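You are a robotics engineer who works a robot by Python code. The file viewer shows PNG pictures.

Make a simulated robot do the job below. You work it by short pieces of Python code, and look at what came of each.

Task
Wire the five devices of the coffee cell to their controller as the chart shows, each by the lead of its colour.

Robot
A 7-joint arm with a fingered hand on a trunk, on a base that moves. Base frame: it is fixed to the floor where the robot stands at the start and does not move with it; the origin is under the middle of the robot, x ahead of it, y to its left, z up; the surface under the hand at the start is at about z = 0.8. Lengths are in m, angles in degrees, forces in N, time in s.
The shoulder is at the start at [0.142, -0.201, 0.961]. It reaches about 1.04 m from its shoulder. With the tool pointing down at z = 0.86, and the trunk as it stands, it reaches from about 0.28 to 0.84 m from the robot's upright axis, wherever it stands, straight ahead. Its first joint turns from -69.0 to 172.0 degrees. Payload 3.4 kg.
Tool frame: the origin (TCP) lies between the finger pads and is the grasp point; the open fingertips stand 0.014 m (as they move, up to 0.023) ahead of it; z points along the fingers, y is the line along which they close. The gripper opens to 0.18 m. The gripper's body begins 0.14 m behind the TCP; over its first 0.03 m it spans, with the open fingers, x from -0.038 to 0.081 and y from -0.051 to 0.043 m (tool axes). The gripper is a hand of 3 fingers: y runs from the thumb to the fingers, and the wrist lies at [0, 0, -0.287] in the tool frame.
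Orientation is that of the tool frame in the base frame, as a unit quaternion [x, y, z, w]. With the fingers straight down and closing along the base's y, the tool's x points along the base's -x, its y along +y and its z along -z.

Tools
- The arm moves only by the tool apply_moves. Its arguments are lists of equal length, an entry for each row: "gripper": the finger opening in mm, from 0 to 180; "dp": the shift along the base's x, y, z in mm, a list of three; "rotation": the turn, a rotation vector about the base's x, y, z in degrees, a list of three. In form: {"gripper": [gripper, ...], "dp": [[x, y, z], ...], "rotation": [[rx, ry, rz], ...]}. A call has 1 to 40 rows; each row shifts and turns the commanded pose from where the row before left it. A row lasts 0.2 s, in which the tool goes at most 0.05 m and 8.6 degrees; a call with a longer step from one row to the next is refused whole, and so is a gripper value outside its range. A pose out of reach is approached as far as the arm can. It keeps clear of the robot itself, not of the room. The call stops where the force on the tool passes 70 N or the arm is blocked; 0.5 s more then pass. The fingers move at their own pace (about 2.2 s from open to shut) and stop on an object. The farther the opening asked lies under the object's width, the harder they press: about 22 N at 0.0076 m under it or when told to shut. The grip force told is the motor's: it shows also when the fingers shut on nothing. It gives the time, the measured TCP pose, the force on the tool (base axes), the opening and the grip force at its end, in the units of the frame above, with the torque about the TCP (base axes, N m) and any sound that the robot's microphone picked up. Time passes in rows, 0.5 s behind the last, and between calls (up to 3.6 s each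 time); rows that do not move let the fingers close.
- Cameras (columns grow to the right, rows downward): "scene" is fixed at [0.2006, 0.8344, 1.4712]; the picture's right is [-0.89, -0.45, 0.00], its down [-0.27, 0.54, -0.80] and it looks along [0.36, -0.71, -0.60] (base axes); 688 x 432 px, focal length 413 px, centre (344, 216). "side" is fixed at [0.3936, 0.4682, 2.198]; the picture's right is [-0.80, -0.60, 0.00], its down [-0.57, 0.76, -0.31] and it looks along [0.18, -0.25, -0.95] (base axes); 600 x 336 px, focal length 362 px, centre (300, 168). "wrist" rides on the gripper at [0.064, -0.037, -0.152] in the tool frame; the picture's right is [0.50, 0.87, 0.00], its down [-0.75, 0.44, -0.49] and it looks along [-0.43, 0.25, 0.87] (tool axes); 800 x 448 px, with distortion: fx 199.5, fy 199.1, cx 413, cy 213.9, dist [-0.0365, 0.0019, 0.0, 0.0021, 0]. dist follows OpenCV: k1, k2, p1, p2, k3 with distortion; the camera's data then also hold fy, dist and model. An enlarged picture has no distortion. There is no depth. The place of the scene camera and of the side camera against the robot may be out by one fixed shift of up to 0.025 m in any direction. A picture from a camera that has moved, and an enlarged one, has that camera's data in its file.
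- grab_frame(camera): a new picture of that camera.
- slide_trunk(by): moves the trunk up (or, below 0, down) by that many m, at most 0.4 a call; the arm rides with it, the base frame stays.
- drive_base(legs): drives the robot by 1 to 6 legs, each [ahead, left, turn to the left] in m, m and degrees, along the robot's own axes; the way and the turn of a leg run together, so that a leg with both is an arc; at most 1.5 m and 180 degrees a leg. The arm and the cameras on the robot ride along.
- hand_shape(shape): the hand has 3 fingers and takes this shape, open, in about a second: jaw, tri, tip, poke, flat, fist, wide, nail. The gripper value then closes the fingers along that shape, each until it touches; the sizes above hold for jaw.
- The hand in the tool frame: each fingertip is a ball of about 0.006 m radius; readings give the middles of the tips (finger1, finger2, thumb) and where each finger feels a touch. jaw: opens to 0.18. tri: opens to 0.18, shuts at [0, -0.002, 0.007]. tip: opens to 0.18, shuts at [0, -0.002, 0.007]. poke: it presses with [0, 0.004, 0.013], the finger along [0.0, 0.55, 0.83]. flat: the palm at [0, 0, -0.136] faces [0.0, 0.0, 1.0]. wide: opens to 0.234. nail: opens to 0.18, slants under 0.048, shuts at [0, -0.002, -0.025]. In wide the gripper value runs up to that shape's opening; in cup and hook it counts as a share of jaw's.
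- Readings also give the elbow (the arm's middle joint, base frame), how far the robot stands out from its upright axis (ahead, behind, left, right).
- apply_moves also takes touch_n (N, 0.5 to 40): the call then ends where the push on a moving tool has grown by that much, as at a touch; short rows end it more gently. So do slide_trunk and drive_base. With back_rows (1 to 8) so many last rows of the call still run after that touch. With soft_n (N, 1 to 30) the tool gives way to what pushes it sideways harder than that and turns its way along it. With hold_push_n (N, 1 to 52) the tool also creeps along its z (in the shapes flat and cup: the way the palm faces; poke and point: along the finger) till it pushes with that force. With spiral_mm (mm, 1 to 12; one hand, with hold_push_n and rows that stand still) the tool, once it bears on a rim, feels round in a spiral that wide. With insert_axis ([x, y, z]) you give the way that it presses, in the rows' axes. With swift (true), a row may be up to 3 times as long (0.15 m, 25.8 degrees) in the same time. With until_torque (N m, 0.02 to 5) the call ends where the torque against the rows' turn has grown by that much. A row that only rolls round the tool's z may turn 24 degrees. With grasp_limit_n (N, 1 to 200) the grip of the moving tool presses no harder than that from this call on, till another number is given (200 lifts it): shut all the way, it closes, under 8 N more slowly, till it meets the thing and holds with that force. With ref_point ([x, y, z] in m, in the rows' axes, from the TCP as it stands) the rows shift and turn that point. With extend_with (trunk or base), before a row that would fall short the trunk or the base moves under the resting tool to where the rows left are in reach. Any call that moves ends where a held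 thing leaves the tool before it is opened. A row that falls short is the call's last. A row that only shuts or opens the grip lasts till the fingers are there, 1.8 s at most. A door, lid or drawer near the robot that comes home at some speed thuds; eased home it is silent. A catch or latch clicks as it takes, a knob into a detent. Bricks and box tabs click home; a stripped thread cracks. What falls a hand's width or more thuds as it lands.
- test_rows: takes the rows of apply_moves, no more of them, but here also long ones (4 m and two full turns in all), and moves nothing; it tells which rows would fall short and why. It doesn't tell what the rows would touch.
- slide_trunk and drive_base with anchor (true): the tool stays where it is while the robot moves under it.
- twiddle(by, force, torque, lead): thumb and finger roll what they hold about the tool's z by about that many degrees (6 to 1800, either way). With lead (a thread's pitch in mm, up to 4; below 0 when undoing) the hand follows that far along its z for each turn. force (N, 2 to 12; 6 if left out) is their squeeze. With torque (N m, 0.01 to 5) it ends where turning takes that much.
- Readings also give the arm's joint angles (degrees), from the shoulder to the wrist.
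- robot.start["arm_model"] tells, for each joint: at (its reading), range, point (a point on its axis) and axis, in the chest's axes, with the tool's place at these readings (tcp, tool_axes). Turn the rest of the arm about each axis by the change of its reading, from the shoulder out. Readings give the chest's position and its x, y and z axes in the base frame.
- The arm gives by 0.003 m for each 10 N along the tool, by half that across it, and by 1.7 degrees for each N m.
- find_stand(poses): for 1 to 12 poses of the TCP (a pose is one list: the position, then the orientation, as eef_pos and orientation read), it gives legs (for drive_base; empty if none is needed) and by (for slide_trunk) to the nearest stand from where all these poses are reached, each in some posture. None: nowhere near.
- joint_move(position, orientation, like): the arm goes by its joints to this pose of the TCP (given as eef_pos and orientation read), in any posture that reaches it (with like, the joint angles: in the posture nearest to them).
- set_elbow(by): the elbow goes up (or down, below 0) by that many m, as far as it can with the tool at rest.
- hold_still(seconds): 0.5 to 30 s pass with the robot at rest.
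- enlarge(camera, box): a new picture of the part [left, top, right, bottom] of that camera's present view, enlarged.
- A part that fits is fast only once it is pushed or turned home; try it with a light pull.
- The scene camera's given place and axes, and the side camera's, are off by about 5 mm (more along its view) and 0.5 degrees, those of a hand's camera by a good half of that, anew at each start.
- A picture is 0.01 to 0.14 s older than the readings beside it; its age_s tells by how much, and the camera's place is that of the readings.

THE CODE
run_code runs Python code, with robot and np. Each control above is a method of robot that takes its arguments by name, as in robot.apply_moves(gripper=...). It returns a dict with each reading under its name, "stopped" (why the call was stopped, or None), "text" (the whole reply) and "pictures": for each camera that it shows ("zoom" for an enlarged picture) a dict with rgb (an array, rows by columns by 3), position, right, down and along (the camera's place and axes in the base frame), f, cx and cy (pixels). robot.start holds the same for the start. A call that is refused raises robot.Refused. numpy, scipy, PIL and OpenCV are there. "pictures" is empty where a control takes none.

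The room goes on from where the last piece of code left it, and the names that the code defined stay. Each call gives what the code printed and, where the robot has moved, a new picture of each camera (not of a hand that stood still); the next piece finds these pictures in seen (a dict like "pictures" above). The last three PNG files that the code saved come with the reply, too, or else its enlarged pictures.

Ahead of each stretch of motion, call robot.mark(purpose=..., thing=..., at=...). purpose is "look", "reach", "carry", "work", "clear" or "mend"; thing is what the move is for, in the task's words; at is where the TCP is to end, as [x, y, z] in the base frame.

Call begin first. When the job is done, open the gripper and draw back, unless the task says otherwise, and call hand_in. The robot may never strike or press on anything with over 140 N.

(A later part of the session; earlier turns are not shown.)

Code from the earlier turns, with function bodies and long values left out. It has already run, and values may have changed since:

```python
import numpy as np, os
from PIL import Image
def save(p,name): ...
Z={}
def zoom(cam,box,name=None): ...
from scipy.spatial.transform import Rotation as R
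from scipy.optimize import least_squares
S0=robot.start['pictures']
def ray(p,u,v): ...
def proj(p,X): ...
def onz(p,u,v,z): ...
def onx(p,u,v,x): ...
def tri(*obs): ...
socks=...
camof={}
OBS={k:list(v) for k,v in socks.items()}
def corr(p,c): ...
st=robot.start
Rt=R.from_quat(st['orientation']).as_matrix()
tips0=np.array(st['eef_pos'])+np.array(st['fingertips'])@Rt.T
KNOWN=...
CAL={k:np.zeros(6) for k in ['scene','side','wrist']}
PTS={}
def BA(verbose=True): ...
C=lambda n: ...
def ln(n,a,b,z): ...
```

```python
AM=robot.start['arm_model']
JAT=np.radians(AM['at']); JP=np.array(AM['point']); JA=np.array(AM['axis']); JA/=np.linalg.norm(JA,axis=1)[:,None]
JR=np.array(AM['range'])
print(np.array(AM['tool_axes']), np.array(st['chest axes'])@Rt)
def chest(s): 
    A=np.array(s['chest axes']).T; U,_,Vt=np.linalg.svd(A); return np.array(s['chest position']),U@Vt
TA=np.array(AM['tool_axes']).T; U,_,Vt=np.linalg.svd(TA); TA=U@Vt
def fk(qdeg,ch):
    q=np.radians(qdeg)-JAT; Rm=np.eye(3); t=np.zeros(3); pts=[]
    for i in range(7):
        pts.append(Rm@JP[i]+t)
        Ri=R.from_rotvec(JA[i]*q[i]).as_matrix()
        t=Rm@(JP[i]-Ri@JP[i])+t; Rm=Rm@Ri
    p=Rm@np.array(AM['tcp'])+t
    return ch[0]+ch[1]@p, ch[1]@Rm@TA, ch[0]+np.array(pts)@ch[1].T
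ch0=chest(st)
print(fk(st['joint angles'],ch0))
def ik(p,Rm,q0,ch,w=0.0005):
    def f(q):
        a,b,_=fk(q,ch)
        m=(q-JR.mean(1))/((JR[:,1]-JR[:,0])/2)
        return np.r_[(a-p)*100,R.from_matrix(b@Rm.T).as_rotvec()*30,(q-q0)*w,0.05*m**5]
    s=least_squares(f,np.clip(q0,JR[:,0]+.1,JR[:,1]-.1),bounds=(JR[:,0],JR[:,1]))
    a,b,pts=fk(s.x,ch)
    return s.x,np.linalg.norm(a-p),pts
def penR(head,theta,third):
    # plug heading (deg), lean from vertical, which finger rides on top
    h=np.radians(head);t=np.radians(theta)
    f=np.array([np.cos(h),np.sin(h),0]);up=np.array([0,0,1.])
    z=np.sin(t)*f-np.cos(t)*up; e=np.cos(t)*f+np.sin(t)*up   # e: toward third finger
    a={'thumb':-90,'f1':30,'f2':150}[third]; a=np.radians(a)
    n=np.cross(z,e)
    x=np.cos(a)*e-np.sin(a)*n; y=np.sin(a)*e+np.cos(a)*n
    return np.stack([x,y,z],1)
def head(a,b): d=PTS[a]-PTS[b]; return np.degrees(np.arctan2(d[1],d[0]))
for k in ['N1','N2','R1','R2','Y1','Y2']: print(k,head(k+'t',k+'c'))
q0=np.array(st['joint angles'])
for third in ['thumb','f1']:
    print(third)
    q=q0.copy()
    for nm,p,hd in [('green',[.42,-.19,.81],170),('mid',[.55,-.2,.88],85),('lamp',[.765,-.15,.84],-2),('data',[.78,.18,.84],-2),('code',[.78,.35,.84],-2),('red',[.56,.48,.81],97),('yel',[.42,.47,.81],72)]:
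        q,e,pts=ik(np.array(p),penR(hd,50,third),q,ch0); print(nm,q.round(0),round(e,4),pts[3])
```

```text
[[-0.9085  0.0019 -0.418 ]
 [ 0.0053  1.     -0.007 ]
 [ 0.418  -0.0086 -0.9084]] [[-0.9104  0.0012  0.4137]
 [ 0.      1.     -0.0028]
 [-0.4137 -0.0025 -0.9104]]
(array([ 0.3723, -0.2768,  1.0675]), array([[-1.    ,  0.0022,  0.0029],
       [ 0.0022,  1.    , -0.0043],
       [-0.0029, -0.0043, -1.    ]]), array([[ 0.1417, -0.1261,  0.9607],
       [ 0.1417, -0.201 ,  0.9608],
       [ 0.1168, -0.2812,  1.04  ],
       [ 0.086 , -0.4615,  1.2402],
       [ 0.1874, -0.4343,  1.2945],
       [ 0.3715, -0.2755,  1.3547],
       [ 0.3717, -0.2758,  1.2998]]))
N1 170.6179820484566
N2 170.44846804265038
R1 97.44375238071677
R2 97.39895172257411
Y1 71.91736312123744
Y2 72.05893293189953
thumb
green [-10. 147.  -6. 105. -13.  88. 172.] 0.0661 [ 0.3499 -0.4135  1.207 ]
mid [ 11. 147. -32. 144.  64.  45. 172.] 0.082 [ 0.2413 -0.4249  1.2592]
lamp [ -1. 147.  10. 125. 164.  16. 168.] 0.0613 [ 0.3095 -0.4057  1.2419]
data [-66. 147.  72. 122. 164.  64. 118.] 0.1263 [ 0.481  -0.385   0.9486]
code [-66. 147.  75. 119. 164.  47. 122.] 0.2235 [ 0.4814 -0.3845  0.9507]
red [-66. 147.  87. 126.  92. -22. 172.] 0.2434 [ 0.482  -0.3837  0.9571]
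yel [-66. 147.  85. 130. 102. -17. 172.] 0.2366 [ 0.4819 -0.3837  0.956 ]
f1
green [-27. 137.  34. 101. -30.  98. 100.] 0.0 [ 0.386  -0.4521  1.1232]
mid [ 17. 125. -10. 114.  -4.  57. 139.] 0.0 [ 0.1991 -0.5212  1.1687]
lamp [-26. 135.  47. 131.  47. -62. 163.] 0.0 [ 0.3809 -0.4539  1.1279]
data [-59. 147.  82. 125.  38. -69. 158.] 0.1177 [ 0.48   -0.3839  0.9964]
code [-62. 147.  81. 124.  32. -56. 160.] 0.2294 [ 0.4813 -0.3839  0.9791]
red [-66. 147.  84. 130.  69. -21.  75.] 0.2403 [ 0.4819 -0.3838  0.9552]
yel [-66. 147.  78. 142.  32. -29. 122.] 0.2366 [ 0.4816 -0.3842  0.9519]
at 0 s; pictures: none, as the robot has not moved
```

```python
from scipy.spatial.transform import Slerp
from scipy.interpolate import PchipInterpolator, CubicSpline
last=robot.start
def pose(s=None):
    s=s or last; return np.array(s['eef_pos'],float),R.from_quat(s['orientation']).as_matrix()
def rows(wps,grip,v=0.04,w=7.5,start=None,g0=None,nmin=1,ease=True):
    p0,R0=start or pose()
    P=[p0]+[np.array(a,float) for a,_ in wps]; Q=[R0]+[b if b is not None else None for _,b in wps]
    for i in range(1,len(Q)):
        if Q[i] is None: Q[i]=Q[i-1]
    T=[0]
    for i in range(1,len(P)):
        T.append(T[-1]+max(np.linalg.norm(P[i]-P[i-1])/v,np.degrees(R.from_matrix(Q[i]@Q[i-1].T).magnitude())/w,1e-3))
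    T=np.array(T); ps=PchipInterpolator(T,np.array(P)) if len(P)>2 else (lambda t: P[0]+np.outer(t/T[-1],P[1]-P[0]))
    sl=Slerp(T,R.from_matrix(np.array(Q)))
    n=max(int(np.ceil(T[-1]))+(2 if ease and T[-1]>1.5 else 0),nmin)
    while True:
        wt=np.ones(n)
        if ease and n>=3:
            wt[0]=wt[-1]=0.35
            if n>=6: wt[1]=wt[-2]=0.75
        t=np.r_[0,np.cumsum(wt)]/wt.sum()*T[-1]; t=np.clip(t,0,T[-1])
        pp=ps(t); rr=sl(t)
        dp=np.diff(pp,axis=0)*1000; dr=np.degrees((rr[1:]*rr[:-1].inv()).as_rotvec())
        if np.linalg.norm(dp,axis=1).max()<49 and np.linalg.norm(dr,axis=1).max()<8.5: break
        n+=1
    g=[float(grip)]*n if g0 is None else list(map(float,np.linspace(g0,grip,n+1)[1:]))
    return dict(gripper=g,dp=dp.round(3).tolist(),rotation=dr.round(4).tolist())
def show(r):
    print(r['text'])
def run(rw,**k):
    global last
    last=robot.apply_moves(**rw,**k); show(last); return last
def plen(n,pts,z=0.802):
    X=np.array([onz(C(n),u,v,z) for u,v in pts]); return np.linalg.norm(np.diff(X,axis=0),axis=1).sum(),X
print('green',plen('b2',[(281,284),(276,262),(255,240),(220,214),(195,188),(187,165),(195,150),(213,146),(240,162),(270,193),(295,225),(305,247),(308,261)])[0])
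print('grey',plen('b2',[(327,215),(325,192),(305,163),(275,128),(255,98),(249,73),(258,58),(275,55),(298,68),(325,100),(350,140),(361,172),(359,198)])[0])
L,X=plen('b1',[(159,205),(178,201),(198,183),(215,150),(228,110),(238,72),(255,45),(274,37),(289,45),(292,70),(280,105),(258,148),(230,188),(208,213),(184,220)]);print('red',L,X[[3,5,7,9,11]])
print('yellow',plen('b1',[(257,263),(274,264),(288,250),(303,224),(330,190),(360,160),(395,141),(425,139),(446,148),(447,165),(425,185),(398,210),(375,245),(352,273),(325,287),(295,294),(274,290)])[0])
def plugc(k,back):  # point on the plug axis 'back' behind the tip
    d=PTS[k+'t']-PTS[k+'c']; d[2]=0; d/=np.linalg.norm(d); return PTS[k+'t']-d*back
Rg=penR(170.5,50,'f1'); pg=plugc('N2',0.009+0.019); print(pg)
pre=pg-Rg[:,2]*0.04+[0,0,0.05]
rw=rows([(pre,Rg)],28); print(len(rw['dp']),pre)
print(robot.test_rows(**rw)['text'])
```

```text
green 0.3782666572649611
grey 0.4291841489888738
red 0.6189561866238011 [[0.5674 0.3613 0.802 ]
 [0.6086 0.2566 0.802 ]
 [0.5988 0.1862 0.802 ]
 [0.55   0.2091 0.802 ]
 [0.5221 0.3239 0.802 ]]
yellow 0.6544195916534378
[ 0.4223 -0.1748  0.8075]
10 [ 0.4525 -0.1798  0.8832]
every row is in reach
fingertips at the last pose, as now bent (base frame): [[0.385, -0.166, 0.953], [0.491, -0.1, 0.843], [0.463, -0.264, 0.843]]
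at 0 s; pictures: scene, wrist, side
```

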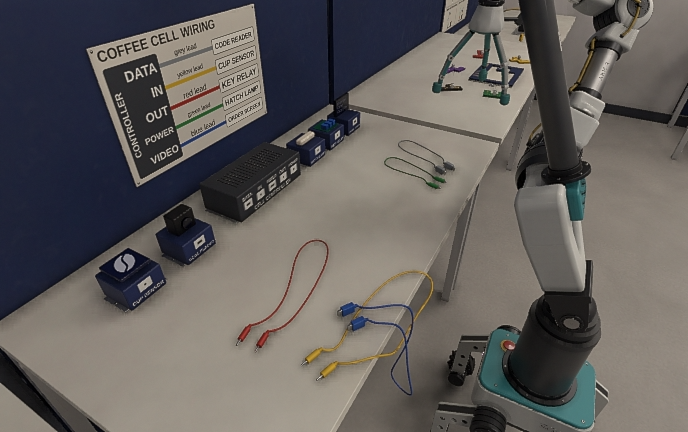

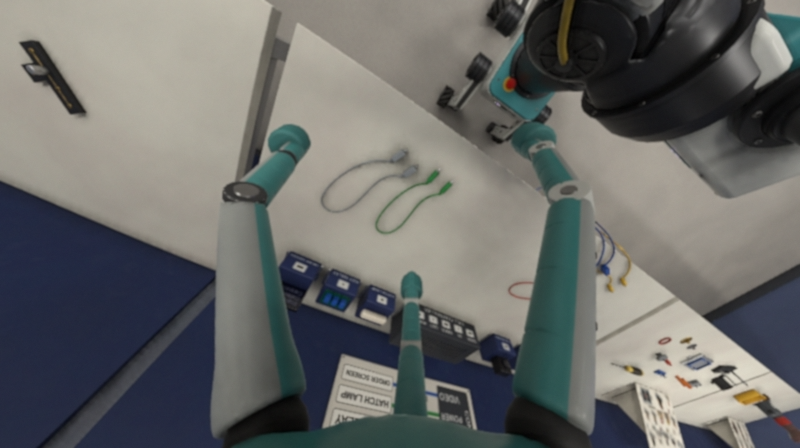

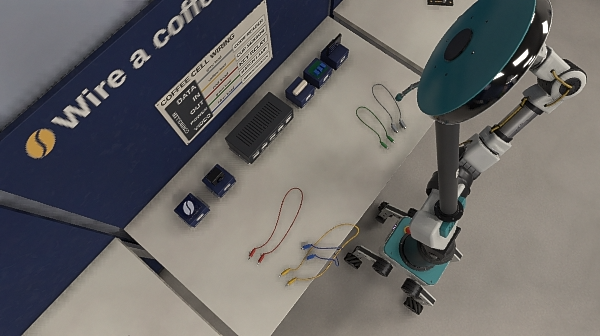

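```python
robot.mark(purpose="reach",thing="green lead, first plug",at=[float(x) for x in pg])
p0,R0=pose()
Rh=Slerp([0,1],R.from_matrix([R0,Rg]))(0.6).as_matrix(); ph=p0+(pre-p0)*0.6
rw=rows([(ph,Rh)],28,nmin=9)
run(rw)
```

```text
clock: 3.4
eef_pos: [0.4201, -0.2188, 0.9562]
orientation: [-0.098, 0.961, 0.087, -0.242]
ft_force: [-0.4, 0.1, -0.7]
moment: [0.02, 0.03, 0.0]
opening: 0.0276
grasp_force: 0.0
shape: jaw
fingertips: [[0.0178, 0.01, 0.0067], [-0.0165, 0.0097, 0.0068], [0.0003, -0.0207, 0.007]]
joint angles: [7.6, 138.4, 22.9, 104.6, -26.1, 101.2, 105.6]
elbow: [0.2552, -0.4472, 1.2385]
joints allow a turn about the tool's z of: [70.0, -300.0]
trunk travel left (down, up): [-0.075, 0.467]
robot x, y, heading: [0.0035, -0.0004, -0.2]
stands out: [0.636, 0.256, 0.237, 0.538]
chest position: [0.1275, -0.0049, 0.9682]
chest axes: [[0.9096, 0.0019, -0.4155], [0.0, 1.0, 0.0046], [0.4155, -0.0042, 0.9096]]
at 3 s; pictures: scene, wrist, side
```

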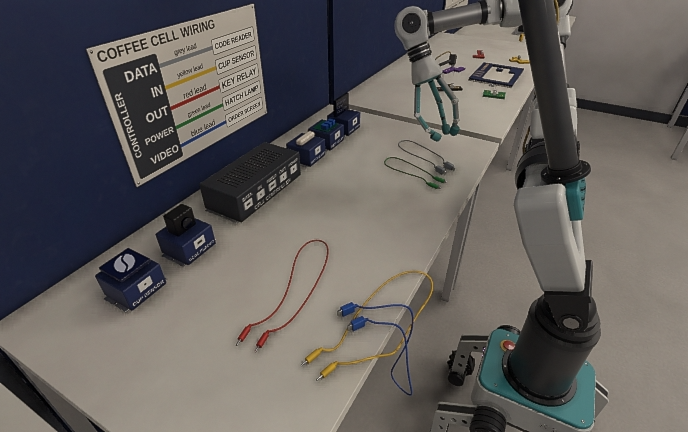

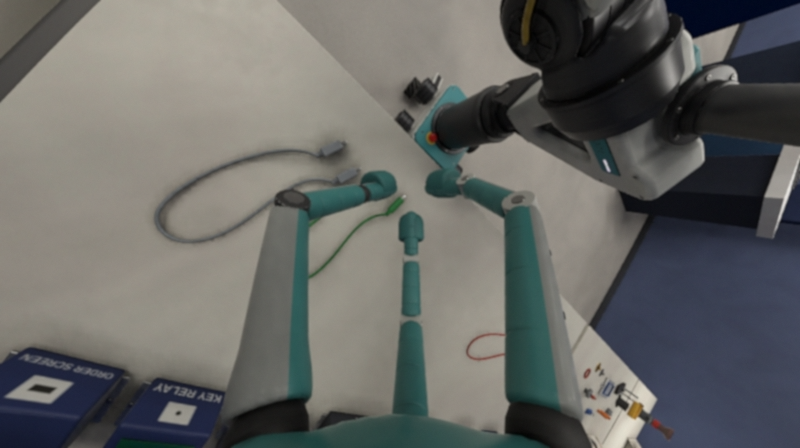

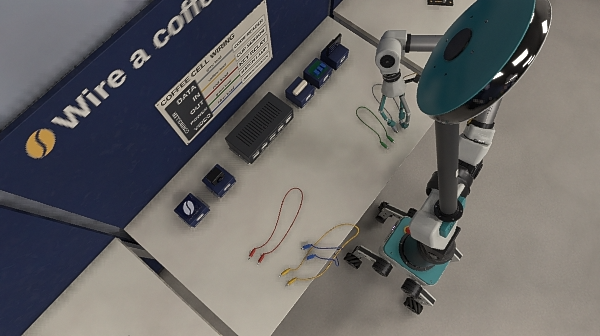

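```python
def zoomc(cam,box,name):
    p=zoom(cam,box,name); camof[name]=cam; return p
def around(cam,X,half,name,pic=None):
    pic=pic or seen[cam]
    uv=proj(corr(pic,CAL[cam]),X); H,W=pic['rgb'].shape[:2]
    hx=half; hy=half*H/W
    b=[max(0,uv[0]-hx),max(0,uv[1]-hy),min(W,uv[0]+hx),min(H,uv[1]+hy)]
    return zoomc(cam,[int(round(x)) for x in b],name)
def tipsw(s=None):
    s=s or last; p,Rm=pose(s); return p+np.array(s['fingertips'])@Rm.T
print(ph, R.from_matrix(pose()[1]@Rh.T).as_rotvec(degrees=True))
zoomc('scene',[395,70,485,150],'m1')
zoomc('wrist',[335,150,485,250],'m2')
zoomc('side',[370,70,430,150],'m3')
for n in ['m1','m2','m3']: print(n,Z[n]['f'],proj(C(n),tipsw()))
print(proj(C('m2'),[PTS[k] for k in ['N2t','N2c','N1t','G1c','G2c']]))
```

```text
[ 0.422  -0.2211  0.9556] [-0.1303 -0.3222 -0.1203]
m1 2228.3 [[407.504  338.0493]
 [340.8316 359.7806]
 [379.5203 336.4532]]
m2 883.2 [[499.5623 169.3114]
 [409.2826 302.2211]
 [315.2532 168.0648]]
m3 1519.5 [[312.7291 231.7216]
 [275.2245 226.9633]
 [304.9373 205.6476]]
[[378.4582 200.0285]
 [293.0356 288.619 ]
 [307.9363 119.0558]
 [ 48.8069 143.6971]
 [-25.1654  22.1043]]
at 3 s; pictures: m1.png, m2.png, m3.png
```

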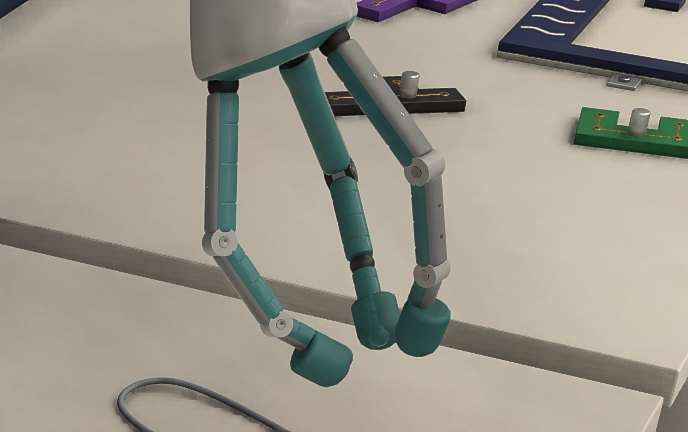

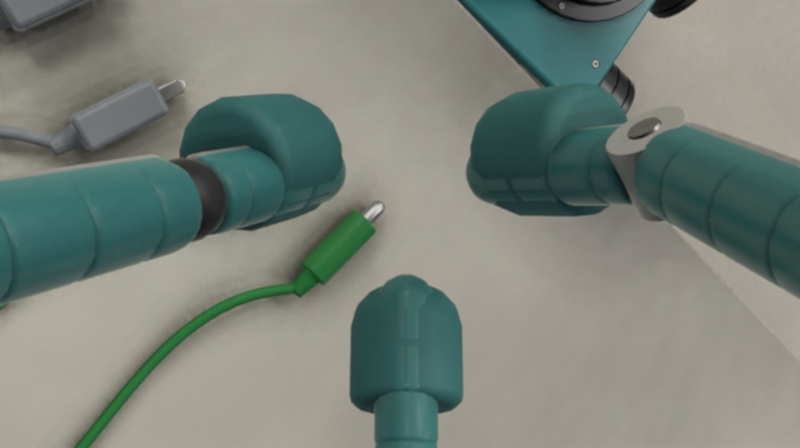

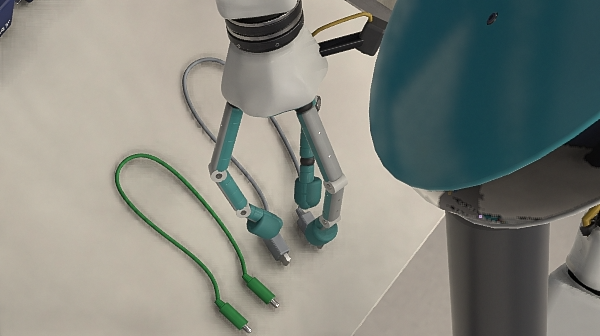

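```python
pT,RT=pose()
def infinger(n,u,v,ang,off=0):
    o,d=ray(C(n),u,v); o=RT.T@(o-pT); d=RT.T@d
    a=np.radians(ang); er=np.array([np.cos(a),np.sin(a),0]); et=np.array([-np.sin(a),np.cos(a),0])
    sg=np.sign(o@et)
    t=(off*sg-o@et)/(d@et); X=o+t*d
    return np.round(np.array([X@er,X[2]])*1000,1), round(float(abs(d@et)),2)
for nm,u,v,off in [('base',223,88,0),('knuckle',224,241,0.008),('dist',282,325,0.007),('padin_top',313,332,0),('padout_top',291,366,0),('padout_bot',322,386,0),('padtip',345,375,0),('padin_bot',352,355,0)]:
    print('f2',nm,infinger('m1',u,v,150,off))
for nm,u,v,off in [('base',335,42,0),('knuckle',420,171,0.008),('dist',426,275,0.007)]:
    print('f1',nm,infinger('m1',u,v,30,off))
zoomc('scene',[423,122,465,146],'m4')
zoomc('side',[384,112,418,134],'m5')
for n in ['m4','m5']: print(n,Z[n]['f'],proj(C(n),tipsw()))
```

```text
f2 base (array([  33. , -139.8]), 0.94)
f2 knuckle (array([ 59.5, -72.2]), 0.94)
f2 dist (array([ 44.7, -22.4]), 0.93)
f2 padin_top (array([ 28.3, -11.8]), 0.93)
f2 padout_top (array([44.6, -0.3]), 0.93)
f2 padout_bot (array([32.6, 15.4]), 0.93)
f2 padtip (array([19.5, 14.9]), 0.92)
f2 padin_bot (array([12.8,  6.8]), 0.92)
f1 base (array([  32.3, -140.9]), 0.79)
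f1 knuckle (array([ 62.8, -72.5]), 0.79)
f1 dist (array([ 47.7, -23.5]), 0.78)
m4 6602.3 [[468.1418 193.6418]
 [270.596  258.0302]
 [385.228  188.9127]]
m5 5525.3 [[331.0165 201.2152]
 [194.6398 183.9127]
 [302.6832 106.403 ]]
at 3 s; pictures: m4.png, m5.png
```

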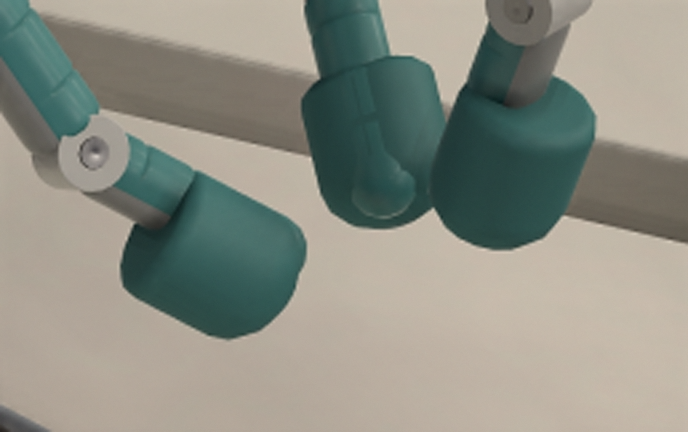

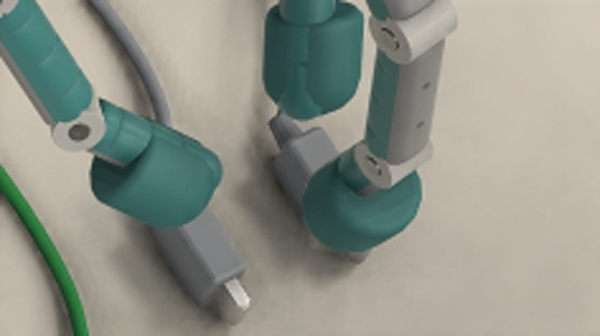

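```python
g=robot.grab_frame(camera='wrist'); print(g['text'], [k for k in g])
print(last['pictures']['wrist']['position'],seen['wrist']['position'],Z['m2']['position'],g['pictures']['wrist']['position'])
# camera pose in the tool frame from the first picture
def camtool(pic,s):
    p,Rm=pose(s); Rc=np.stack([pic['right'],pic['down'],pic['along']],1)
    return Rm.T@(pic['position']-p),Rm.T@Rc
print(camtool(S0['wrist'],robot.start)); print(camtool(last['pictures']['wrist'],last))
zoomc('wrist',[305,130,425,225],'n1')
zoomc('wrist',[0,340,240,448],'n2')
for k in ['N2t','N2c','G1c','G2c']: print(k,proj(C('n1'),PTS[k]))
for k in ['SCREEN','RELAY']: print(k,proj(C('n2'),PTS[k]))
```

```text
taken ['stopped', 'text', 'taken', 'pictures']
Traceback (most recent call last):
  File "code19", line 3, in <module>
    print(last['pictures']['wrist']['position'],seen['wrist']['position'],Z['m2']['position'],g['pictures']['wrist']['position'])
          ~~~~~~~~~~~~~~~~^^^^^^^^^
KeyError: 'wrist'
at 3 s; pictures: none, as the robot has not moved
```

```python
print(seen['wrist']['position'],Z['m2']['position'],g['pictures']['wrist']['position'])
def camtool(pic,s):
    p,Rm=pose(s); Rc=np.stack([pic['right'],pic['down'],pic['along']],1)
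    return Rm.T@(pic['position']-p),Rm.T@Rc
print(camtool(S0['wrist'],robot.start)); print(camtool(g['pictures']['wrist'],last))
zoomc('wrist',[305,130,425,225],'n1')
zoomc('wrist',[0,340,240,448],'n2')
for k in ['N2t','N2c','G1c','G2c']: print(k,proj(C('n1'),PTS[k]))
for k in ['SCREEN','RELAY']: print(k,proj(C('n2'),PTS[k]))
```

```text
[ 0.4447 -0.2873  1.1099] [ 0.4447 -0.2873  1.1099] [ 0.4447 -0.2873  1.1099]
(array([ 0.064 , -0.0368, -0.1517]), array([[ 0.498 , -0.7543, -0.4277],
       [ 0.8672,  0.4345,  0.2434],
       [ 0.0023, -0.492 ,  0.8705]]))
(array([ 0.0635, -0.0367, -0.1534]), array([[ 0.5005, -0.7544, -0.4246],
       [ 0.8656,  0.4356,  0.2466],
       [-0.0011, -0.4911,  0.8711]]))
N2t [589.5199 305.4234]
N2c [500.4414 397.8054]
G1c [245.7599 246.681 ]
G2c [168.6217 119.8841]
SCREEN [154.4726 245.1858]
RELAY [604.0787 275.0151]
at 3 s; pictures: n1.png, n2.png
```

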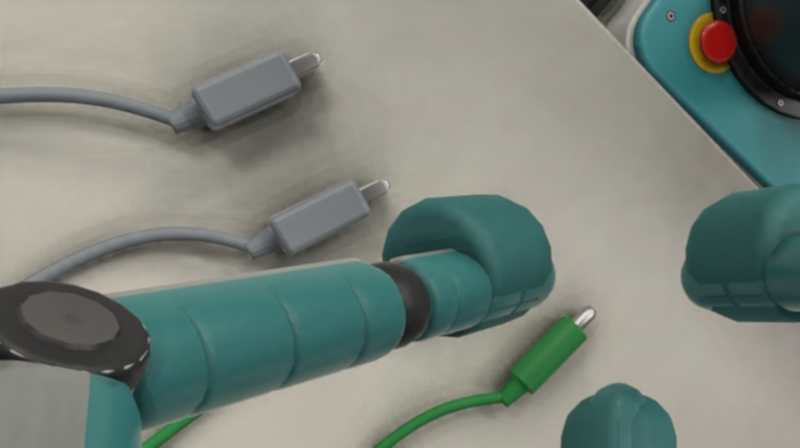

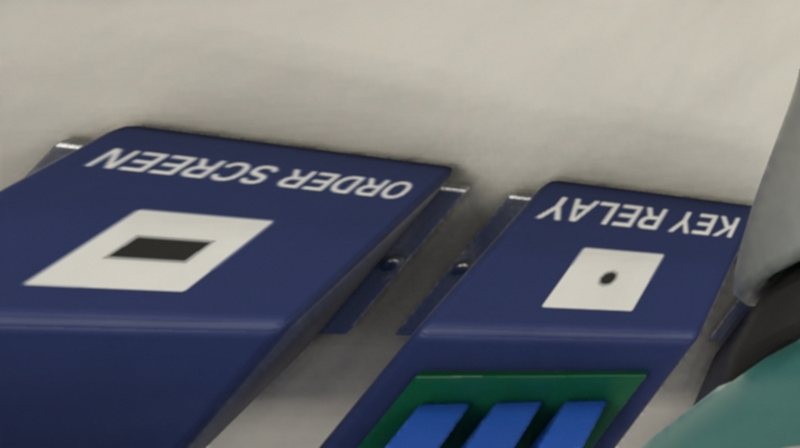

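```python
from scipy.sparse import lil_matrix
VC={}   # per-view pose corrections of the wrist camera
def vkey(n): return tuple(np.round(Z[n]['position'],4))
def C(n):
    c=CAL[camof[n]].copy()
    if camof[n]=='wrist': c=c+VC.get(vkey(n),0)
    return corr(Z[n],c)
HEQ=[('DATA','POWER'),('IN','OUT'),('R1c','Y2c'),('R1c','N1c'),('R2c','N2c')]
def BA(verbose=True,only=None):
    names=list(OBS)
    X0=[PTS[k] if k in PTS else tri(*[(C(n),u,v) for n,u,v in OBS[k]])[0] for k in names]
    used=sorted(set(n for k in names for n,_,_ in OBS[k])|set(k[0] for k in KNOWN))
    views=sorted(set(vkey(n) for n in used if camof[n]=='wrist')); nv=len(views); o=21+6*nv
    x0=np.concatenate([CAL['scene'],CAL['side'],CAL['wrist'],np.zeros(3)]+[VC.get(v,np.zeros(6)) for v in views]+X0)
    vi={n:views.index(vkey(n)) for n in used if camof[n]=='wrist'}
    idx={k:i for i,k in enumerate(names)}
    byv={n:([],[]) for n in used}
    for k in names:
        for n,u,v in OBS[k]: byv[n][0].append(idx[k]); byv[n][1].append((u,v))
    def f(x):
        Cc={'scene':x[:6],'side':x[6:12],'wrist':x[12:18]}; sh=x[18:21]; r=[]; XX=x[o:].reshape(-1,3)
        P={n:corr(Z[n],Cc[camof[n]]+(x[21+6*vi[n]:27+6*vi[n]] if n in vi else 0)) for n in used}
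        for n in used:
            if not byv[n][0]: continue
            X=XX[byv[n][0]]; d=np.linalg.norm(X-P[n]['position'],axis=1); sig=np.hypot(1.2,0.0003*P[n]['f']/d)
            r.append(((np.atleast_2d(proj(P[n],X))-np.array(byv[n][1]))/sig[:,None]).ravel())
        for n,u,v,X,s in KNOWN:
            d=np.linalg.norm(X-P[n]['position']); r.append((proj(P[n],X)-[u,v])/(s*P[n]['f']/d))
        for c in ['scene','side']:
            Rc=np.stack([S0[c]['right'],S0[c]['down'],S0[c]['along']],1)
            r+= [(Cc[c][:3]-Rc.T@sh)/np.array([.004,.004,.008]),Cc[c][3:]/np.radians(.5)]
        r+=[Cc['wrist'][:3]/np.array([.002,.002,.004]),Cc['wrist'][3:]/np.radians(.3),sh/.015]
        r.append((x[21:o].reshape(-1,6)/np.array([.0005]*3+[np.radians(.08)]*3)).ravel())
        r.append(np.array([(XX[idx[a],2]-XX[idx[b],2])/0.001 for a,b in HEQ]))
        return np.concatenate(r)
    s=least_squares(f,x0,loss='soft_l1',x_scale=0.01,max_nfev=25); x=s.x
    CAL['scene'],CAL['side'],CAL['wrist']=x[:6],x[6:12],x[12:18]
    for i,v in enumerate(views): VC[v]=x[21+6*i:27+6*i]
    for i,k in enumerate(names): PTS[k]=x[o+3*i:o+3+3*i]
    if verbose:
        print('cost',s.cost,'shift',x[18:21])
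        for c in CAL: print(c,CAL[c][:3]*1000,np.degrees(CAL[c][3:]))
        for v in views: print('view',(VC[v][:3]*1000).round(1),np.degrees(VC[v][3:]).round(2))
        for k in (only or names): print(k,PTS[k],[float(np.round(np.linalg.norm(proj(C(n),PTS[k])-[u,v]),1)) for n,u,v in OBS[k]])
OBS['N2t'].append(('n1',592,309)); OBS['N2c'].append(('n1',505,401)); OBS['G1c'].append(('n1',251,249)); OBS['G2c'].append(('n1',174,124))
OBS['SCREEN'].append(('n2',159,249)); OBS['RELAY'].append(('n2',607,278))
tw=tipsw()
KNOWN=[('m2',498,173,tw[0],0.0007),('m2',405,303.6,tw[1],0.0007),('m2',315,172,tw[2],0.0007),('m4',384,188,tw[2],0.001),('m4',270,246,tw[1],0.0015),('m5',190,172,tw[1],0.002)]
BA(only=['DATA','POWER','LAMP','SCREEN','CUP','N1t','N1c','N2t','N2c','G1c','R1c'])
```

```text
cost 22.72468771692659 shift [-0.0173 -0.0011 -0.005 ]
scene [12.8131  8.3758  0.7113] [-0.7796 -0.4074 -0.6308]
side [19.0737 11.7182 -1.0105] [-0.328   0.0215 -0.0611]
wrist [ 1.3306 -1.4782  0.103 ] [0.0178 0.1225 0.0996]
view [ 0.4  0.1 -0.1] [-0.05  0.01 -0.  ]
view [-0.3 -0.2  0.1] [0.05 0.   0.01]
DATA [0.7998 0.1827 0.8392] [0.5, 0.7, 0.1]
POWER [ 0.7915 -0.0166  0.8395] [0.3, 0.5, 0.7]
LAMP [ 0.7868 -0.1476  0.8392] [0.5, 0.3, 0.6]
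SCREEN [ 0.7779 -0.3882  0.8391] [0.4, 0.8, 0.9, 0.2]
CUP [0.8137 0.5031 0.8377] [0.0, 0.0]
N1t [ 0.3866 -0.2073  0.8072] [1.0, 1.1, 0.1]
N1c [ 0.4319 -0.2147  0.8064] [1.0, 1.7, 0.9]
N2t [ 0.394  -0.1684  0.8073] [1.7, 1.1, 0.2, 0.6]
N2c [ 0.4385 -0.1757  0.8066] [1.0, 1.7, 1.2, 0.7]
G1c [ 0.444  -0.2702  0.8104] [3.4, 1.2, 0.5, 0.9]
R1c [0.58   0.4669 0.8067] [0.6, 0.5]
at 3 s; pictures: none, as the robot has not moved
```

```python
def pinch_tool(r): return np.array([-0.433*r,-0.25*r,0.0069])   # middle of thumb and finger2
def tcp_for(X,Rm,r=0.0135): return np.array(X)-Rm@pinch_tool(r)
hd=head('N2t','N2c'); Rg=penR(hd,50,'f1'); Xg=plugc('N2',0.009+0.020); Xg[2]=0.8065
pg=tcp_for(Xg,Rg); print(hd,Xg,pg)
rw=rows([(pg+[0,0,0.028],Rg)],24,nmin=6)
t=robot.test_rows(**rw); print(t['text'])
run(rw)
```

```text
170.68807855922176 [ 0.4226 -0.1731  0.8065] [ 0.4235 -0.1733  0.8161]
every row is in reach
fingertips at the last pose, as now bent (base frame): [[0.406, -0.171, 0.856], [0.428, -0.157, 0.833], [0.423, -0.191, 0.833]]
clock: 5.2
eef_pos: [0.4242, -0.1741, 0.8444]
orientation: [-0.163, 0.891, 0.143, -0.4]
ft_force: [0.2, -0.7, -0.5]
moment: [-0.02, 0.0, 0.02]
opening: 0.0227
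grasp_force: 0.2
shape: jaw
fingertips: [[0.016, 0.009, 0.0071], [-0.0154, 0.0094, 0.007], [0.0002, -0.0177, 0.0073]]
joint angles: [-23.8, 139.6, 34.8, 101.1, -26.4, 99.9, 101.9]
elbow: [0.3839, -0.4342, 1.1449]
joints allow a turn about the tool's z of: [80.0, -290.0]
trunk travel left (down, up): [-0.075, 0.467]
robot x, y, heading: [0.0036, -0.0004, -0.2]
stands out: [0.719, 0.256, 0.237, 0.528]
chest position: [0.1281, -0.0021, 0.9694]
chest axes: [[0.91, 0.0018, -0.4145], [0.0, 1.0, 0.0043], [0.4145, -0.0039, 0.91]]
at 5 s; pictures: scene, wrist, side
```

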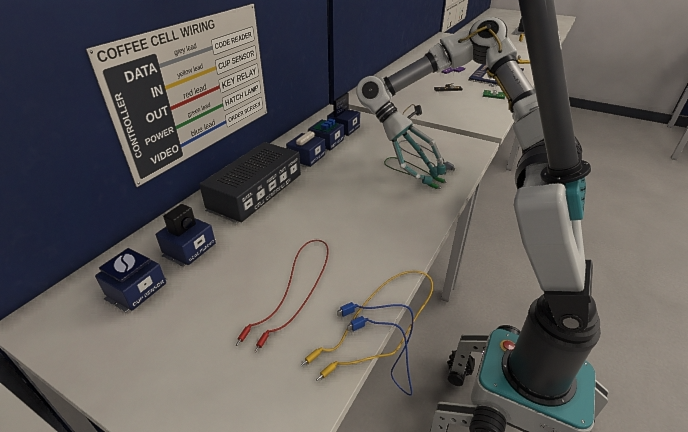

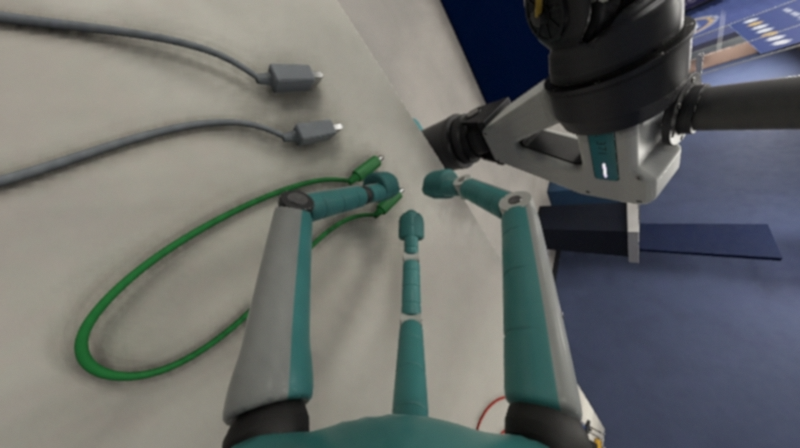

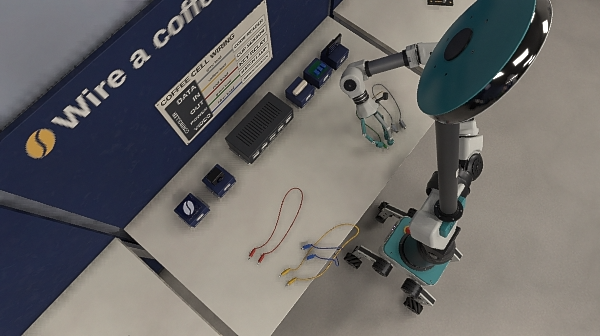

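```python
from PIL import ImageDraw
def overlay(n,pts,circ=None,out=None):
    im=Image.fromarray(Z[n]['rgb']).copy(); d=ImageDraw.Draw(im); c=C(n)
    for X in pts:
        u,v=proj(c,X); d.line([u-4,v,u+4,v],fill=(255,0,255)); d.line([u,v-4,u,v+4],fill=(255,0,255))
    for X,r in (circ or []):
        u,v=proj(c,X); rr=r*c['f']/((X-c['position'])@c['along']); d.ellipse([u-rr,v-rr,u+rr,v+rr],outline=(255,255,0))
    im.save((out or n)+'.png')
tw=tipsw()
zoomc('wrist',[335,145,465,235],'o1'); around('scene',Xg+[0,0,.015],35,'o2'); around('side',Xg+[0,0,.015],30,'o3')
for n in ['o1','o2','o3']:
    overlay(n,[PTS[k] for k in ['N1t','N1c','N2t','N2c']]+[Xg],[(t,.006) for t in tw])
    print(n,Z[n]['f'],proj(C(n),[PTS[k] for k in ['N1t','N1c','N2t','N2c']]))
```

```text
o1 980.7 [[323.9697  48.7392]
 [159.3639 179.7579]
 [423.8181 211.45  ]
 [287.9697 348.386 ]]
o2 4051.4 [[491.7333 228.0624]
 [352.2078 180.2175]
 [428.8923 285.9879]
 [289.853  236.4859]]
o3 3575.2 [[408.9978 168.0169]
 [326.5345  95.0967]
 [343.5872 228.1821]
 [262.4889 155.4092]]
at 5 s; pictures: o1.png, o2.png, o3.png
```

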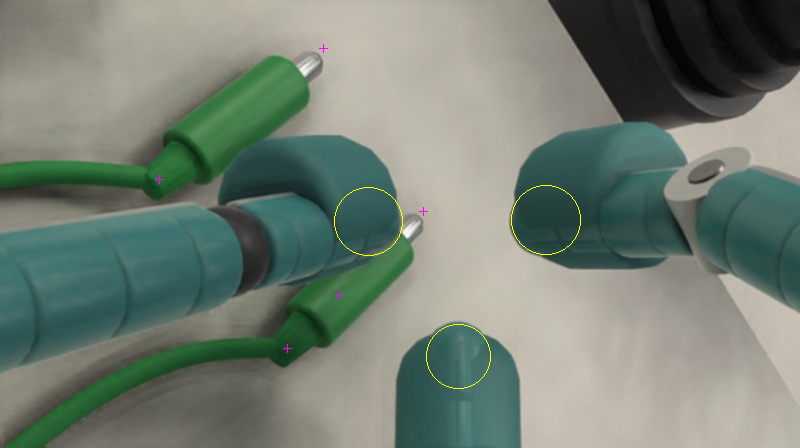

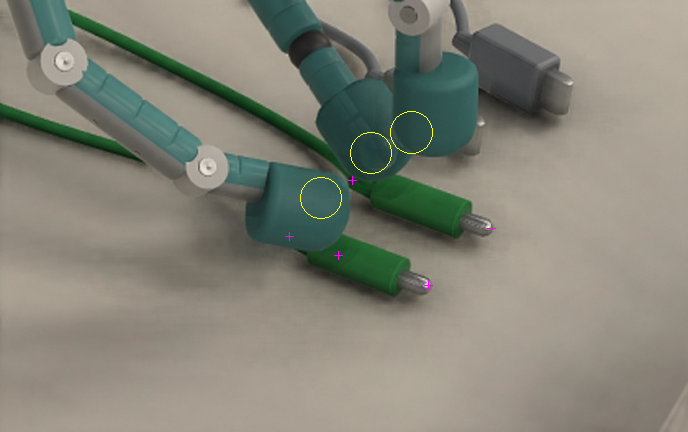

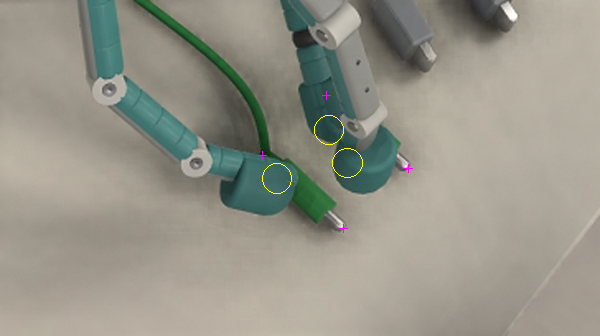

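```python
OBS['N2t'].append(('o1',418,219)); OBS['N2c'].append(('o1',283,354)); OBS['N1t'].append(('o1',316,58)); OBS['N1c'].append(('o1',156,186))
KNOWN+=[('o1',367,222,tw[2],0.0006),('o1',459,355,tw[1],0.0006),('o1',544,220,tw[0],0.0006)]
BA(only=['DATA','POWER','LAMP','SCREEN','CUP','N1t','N1c','N2t','N2c','G1c','R1c'])
hd=head('N2t','N2c'); Rg=penR(hd,50,'f1'); Xg=plugc('N2',0.009+0.020); print(hd,Xg)
Xg[2]=0.8055; pg=tcp_for(Xg,Rg); print(pg,pose()[0])
```

```text
cost 26.206517009617933 shift [-0.0185  0.0051 -0.003 ]
scene [10.2541 11.3998 -6.0282] [-0.6847 -0.416  -0.4619]
side [17.585  16.0062 -9.1751] [-0.173  -0.0509  0.0619]
wrist [ 1.7356 -1.8244 -1.0056] [-0.0994  0.0289  0.1252]
view [ 0.4  0.  -0.3] [-0.05 -0.01  0.01]
view [-0.5 -0.   0.4] [ 0.02  0.   -0.01]
view [ 0.1 -0.1 -0.1] [0.02 0.01 0.01]
DATA [0.8035 0.1849 0.8388] [0.4, 0.6, 0.1]
POWER [ 0.7948 -0.0156  0.8391] [0.3, 0.5, 0.7]
LAMP [ 0.7899 -0.1475  0.8389] [0.5, 0.3, 0.6]
SCREEN [ 0.7805 -0.3897  0.839 ] [0.4, 0.8, 1.1, 0.3]
CUP [0.8179 0.5073 0.8374] [0.0, 0.0]
N1t [ 0.3874 -0.207   0.8053] [2.3, 0.5, 0.6, 1.5]
N1c [ 0.4326 -0.2145  0.8052] [1.5, 1.4, 1.3, 0.7]
N2t [ 0.3947 -0.1677  0.8056] [2.3, 0.9, 0.1, 0.2, 1.3]
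N2c [ 0.4394 -0.1752  0.8052] [1.1, 1.6, 1.5, 1.0, 0.1]
G1c [ 0.4448 -0.2704  0.8091] [3.2, 1.2, 0.5, 1.3]
R1c [0.5829 0.4712 0.8054] [0.6, 0.5]
170.46428535725283 [ 0.4233 -0.1725  0.8056]
[ 0.4242 -0.1727  0.8151] [ 0.4242 -0.1741  0.8444]
at 5 s; pictures: none, as the robot has not moved
```

```python
p,Rm=pose()
d=pg-p; dr=R.from_matrix(Rg@Rm.T).as_rotvec(degrees=True)
dz=[-4,-5,-4,-2.5,-2,-2,-2,-2,-2,-1.5,-1.5]
rw=dict(gripper=[24.0]*len(dz),dp=[[d[0]*500 if i<2 else 0,d[1]*500 if i<2 else 0,z] for i,z in enumerate(dz)],rotation=[list(dr/2) if i<2 else [0,0,0] for i in range(len(dz))])
run(rw,touch_n=2.5)
print(tipsw())
```

```text
clock: 8.1
eef_pos: [0.4254, -0.1727, 0.8181]
orientation: [-0.163, 0.891, 0.141, -0.401]
ft_force: [0.2, 0.6, 0.7]
moment: [0.02, 0.01, 0.0]
opening: 0.0243
grasp_force: 0.0
shape: jaw
fingertips: [[0.016, 0.009, 0.0071], [-0.0154, 0.0094, 0.007], [0.0002, -0.0177, 0.0073]]
touch: [-, -, [-0.004, -0.0201, 0.0142]]
joint angles: [-25.9, 140.2, 33.9, 101.4, -27.5, 97.1, 100.8]
elbow: [0.3954, -0.4342, 1.1368]
joints allow a turn about the tool's z of: [80.0, -300.0]
trunk travel left (down, up): [-0.076, 0.466]
robot x, y, heading: [0.0035, -0.0004, -0.2]
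stands out: [0.719, 0.255, 0.237, 0.525]
chest position: [0.1279, -0.002, 0.9693]
chest axes: [[0.91, 0.0018, -0.4146], [0.0, 1.0, 0.0043], [0.4146, -0.0039, 0.91]]
stopped in row 11: the force on the tool changed by as much as was asked; the commanded pose now lies on the row's line, as far along as the tool got
[[ 0.4084 -0.1701  0.8277]
 [ 0.4281 -0.1571  0.8069]
 [ 0.4229 -0.188   0.8068]]
at 8 s; pictures: scene, wrist, side
```

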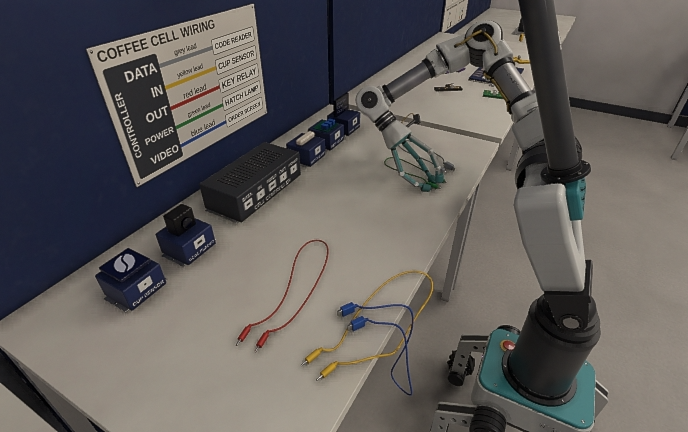

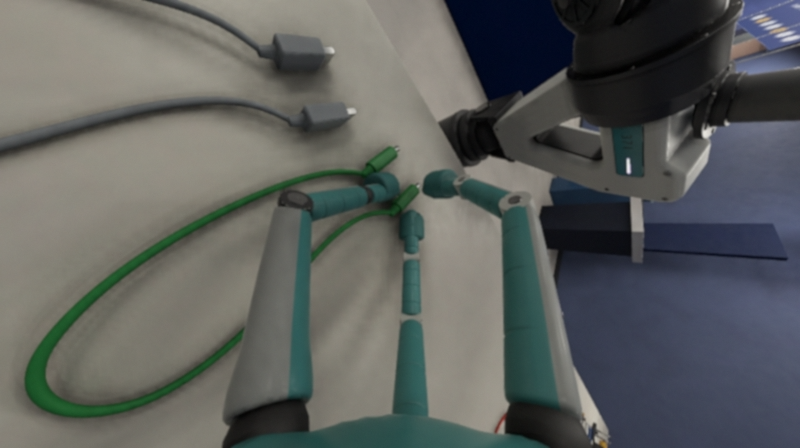

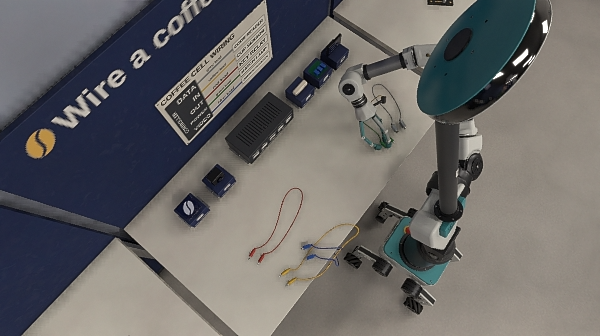

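```python
tw=tipsw()
zoomc('wrist',[365,160,465,230],'o1b'); around('side',Xg,25,'o3b')
for n in ['o1b','o3b']:
    overlay(n,[PTS[k] for k in ['N1t','N1c','N2t','N2c']]+[Xg,(tw[1]+tw[2])/2],[(t,.0063) for t in tw])
print((tw[1]+tw[2])/2,Xg)
```

```text
[ 0.4255 -0.1725  0.8069] [ 0.4233 -0.1725  0.8055]
at 8 s; pictures: o1b.png, o3b.png
```

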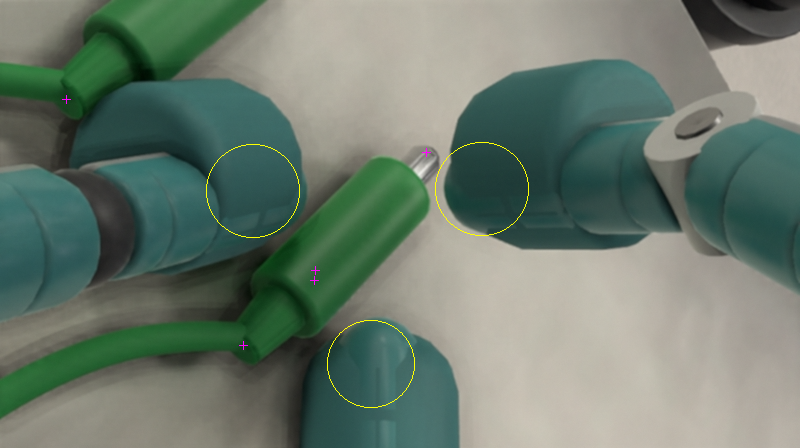

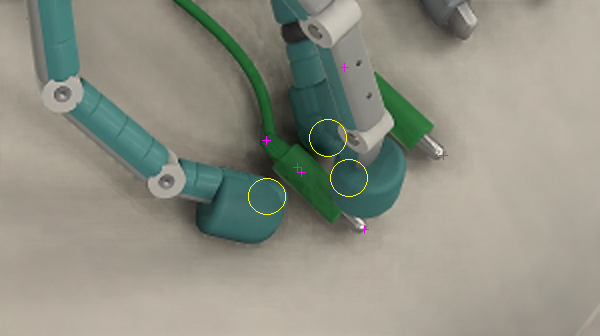

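```python
rw=dict(gripper=[20.,16.,12.,8.,8.,8.],dp=[[0,0,-.9],[0,0,-.8],[0,0,-.3],[0,0,0],[0,0,0],[0,0,0]],rotation=[[0,0,0]]*6)
run(rw); tw=tipsw(); print(tw, np.linalg.norm(tw[1]-tw[2]))
```

```text
clock: 10.2
eef_pos: [0.4242, -0.1721, 0.8172]
orientation: [-0.163, 0.89, 0.142, -0.4]
ft_force: [1.2, 0.0, 1.8]
mean force: [0.01, -0.07, 2.35]
moment: [0.04, 0.0, 0.01]
opening: 0.0105
grasp_force: 9.0
shape: jaw
fingertips: [[0.0036, 0.0004, 0.0051], [-0.0024, 0.0056, 0.0055], [0.0001, -0.0113, 0.0055]]
touch: [-, [-0.0026, 0.0023, 0.0085], [-0.0021, -0.0074, 0.0074]]
joint angles: [-26.0, 140.1, 33.8, 101.5, -27.6, 96.9, 100.8]
elbow: [0.394, -0.434, 1.1389]
joints allow a turn about the tool's z of: [80.0, -290.0]
trunk travel left (down, up): [-0.076, 0.466]
robot x, y, heading: [0.0035, -0.0004, -0.2]
stands out: [0.718, 0.255, 0.237, 0.526]
chest position: [0.1278, -0.002, 0.9694]
chest axes: [[0.9101, 0.0018, -0.4144], [0.0, 1.0, 0.0042], [0.4144, -0.0038, 0.9101]]
[[ 0.418  -0.1726  0.8165]
 [ 0.4205 -0.1654  0.8142]
 [ 0.422  -0.1817  0.8094]] 0.017083910559353786
at 10 s; pictures: scene, wrist, side
```

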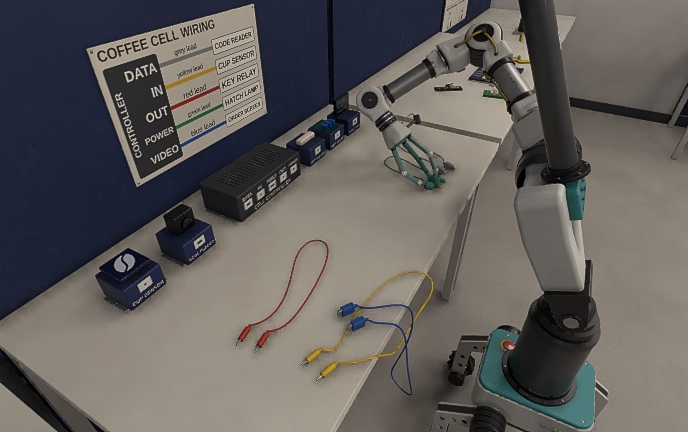

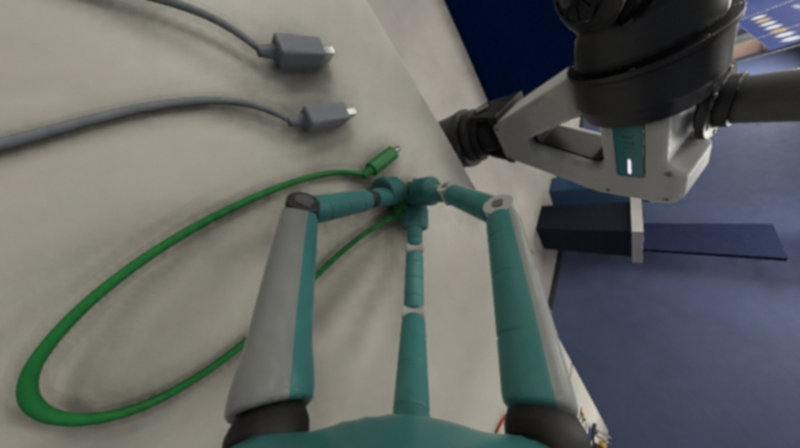

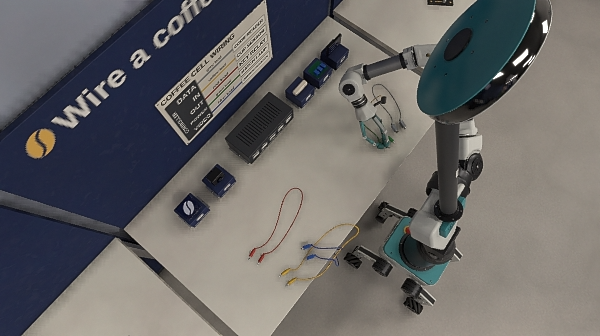

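```python
zoomc('wrist',[365,160,465,230],'p1'); around('side',Xg,25,'p2'); around('scene',Xg,25,'p3')
for n in ['p1','p2','p3']:
    overlay(n,[PTS[k] for k in ['N2t','N2c']],[(t,.0063) for t in tw])
```

```text
at 10 s; pictures: p1.png, p2.png, p3.png
```

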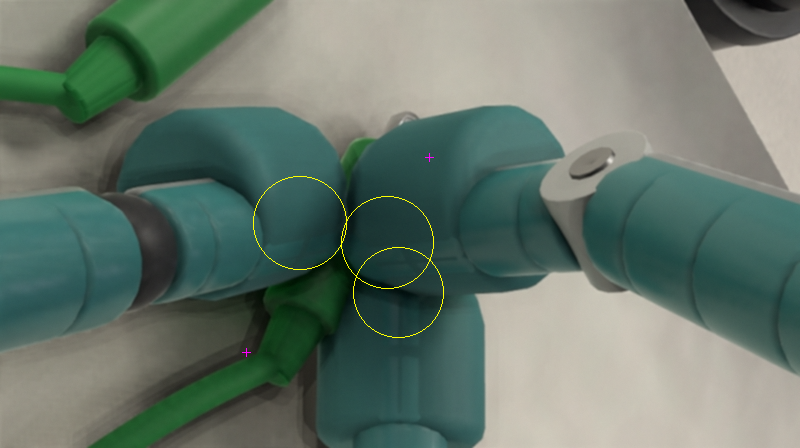

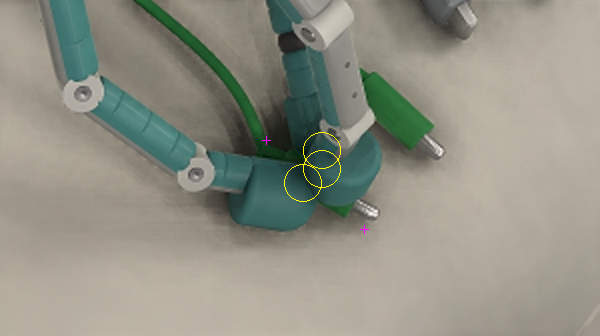

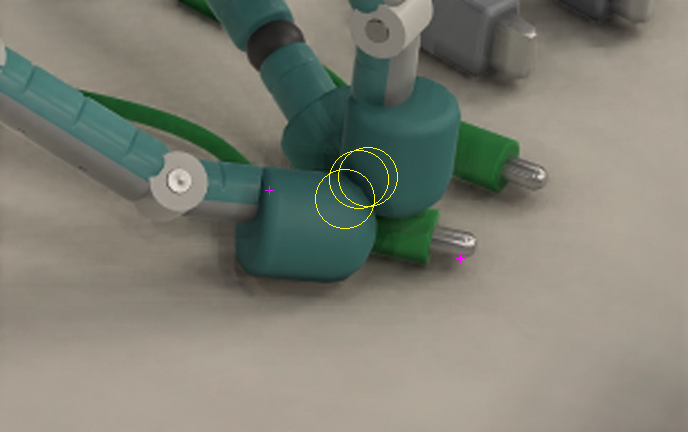

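```python
pT,RT=pose()
T,res=tri((C('p2'),379,213),(C('p3'),476,244),(C('p1'),407,118)); print('tip',T,res,RT.T@(T-pT))
o,d=ray(C('p1'),278,372)
for t in np.arange(0.15,0.185,0.003):
    X=o+t*d; print(round(t,3),X,round(np.linalg.norm(X-T)*1000,1),RT.T@(X-pT))
print(np.linalg.norm(PTS['N2t']-PTS['N2c']), last['touch'])
```

```text
tip [ 0.3936 -0.1752  0.8058] [0.5, 0.4, 0.2] [ 0.0128 -0.0018  0.0302]
0.15 [ 0.4475 -0.1811  0.8252] 57.6 [-0.0056 -0.0092 -0.024 ]
0.153 [ 0.4464 -0.1797  0.8228] 55.7 [-0.0071 -0.0087 -0.0214]
0.156 [ 0.4453 -0.1783  0.8204] 53.8 [-0.0085 -0.0081 -0.0188]
0.159 [ 0.4441 -0.1769  0.818 ] 52.0 [-0.01   -0.0076 -0.0163]
0.162 [ 0.443  -0.1755  0.8156] 50.4 [-0.0114 -0.007  -0.0137]
0.165 [ 0.4419 -0.1741  0.8132] 48.8 [-0.0129 -0.0065 -0.0111]
0.168 [ 0.4408 -0.1727  0.8108] 47.5 [-0.0144 -0.006  -0.0086]
0.171 [ 0.4396 -0.1713  0.8084] 46.2 [-0.0158 -0.0054 -0.006 ]
0.174 [ 0.4385 -0.17    0.806 ] 45.2 [-0.0173 -0.0049 -0.0034]
0.177 [ 0.4374 -0.1686  0.8036] 44.3 [-0.0187 -0.0043 -0.0009]
0.18 [ 0.4362 -0.1672  0.8012] 43.6 [-0.0202 -0.0038  0.0017]
0.183 [ 0.4351 -0.1658  0.7988] 43.1 [-0.0216 -0.0032  0.0043]
0.04537604989128502 [None, [-0.0026, 0.0023, 0.0085], [-0.0021, -0.0074, 0.0074]]
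at 10 s; pictures: none, as the robot has not moved
```

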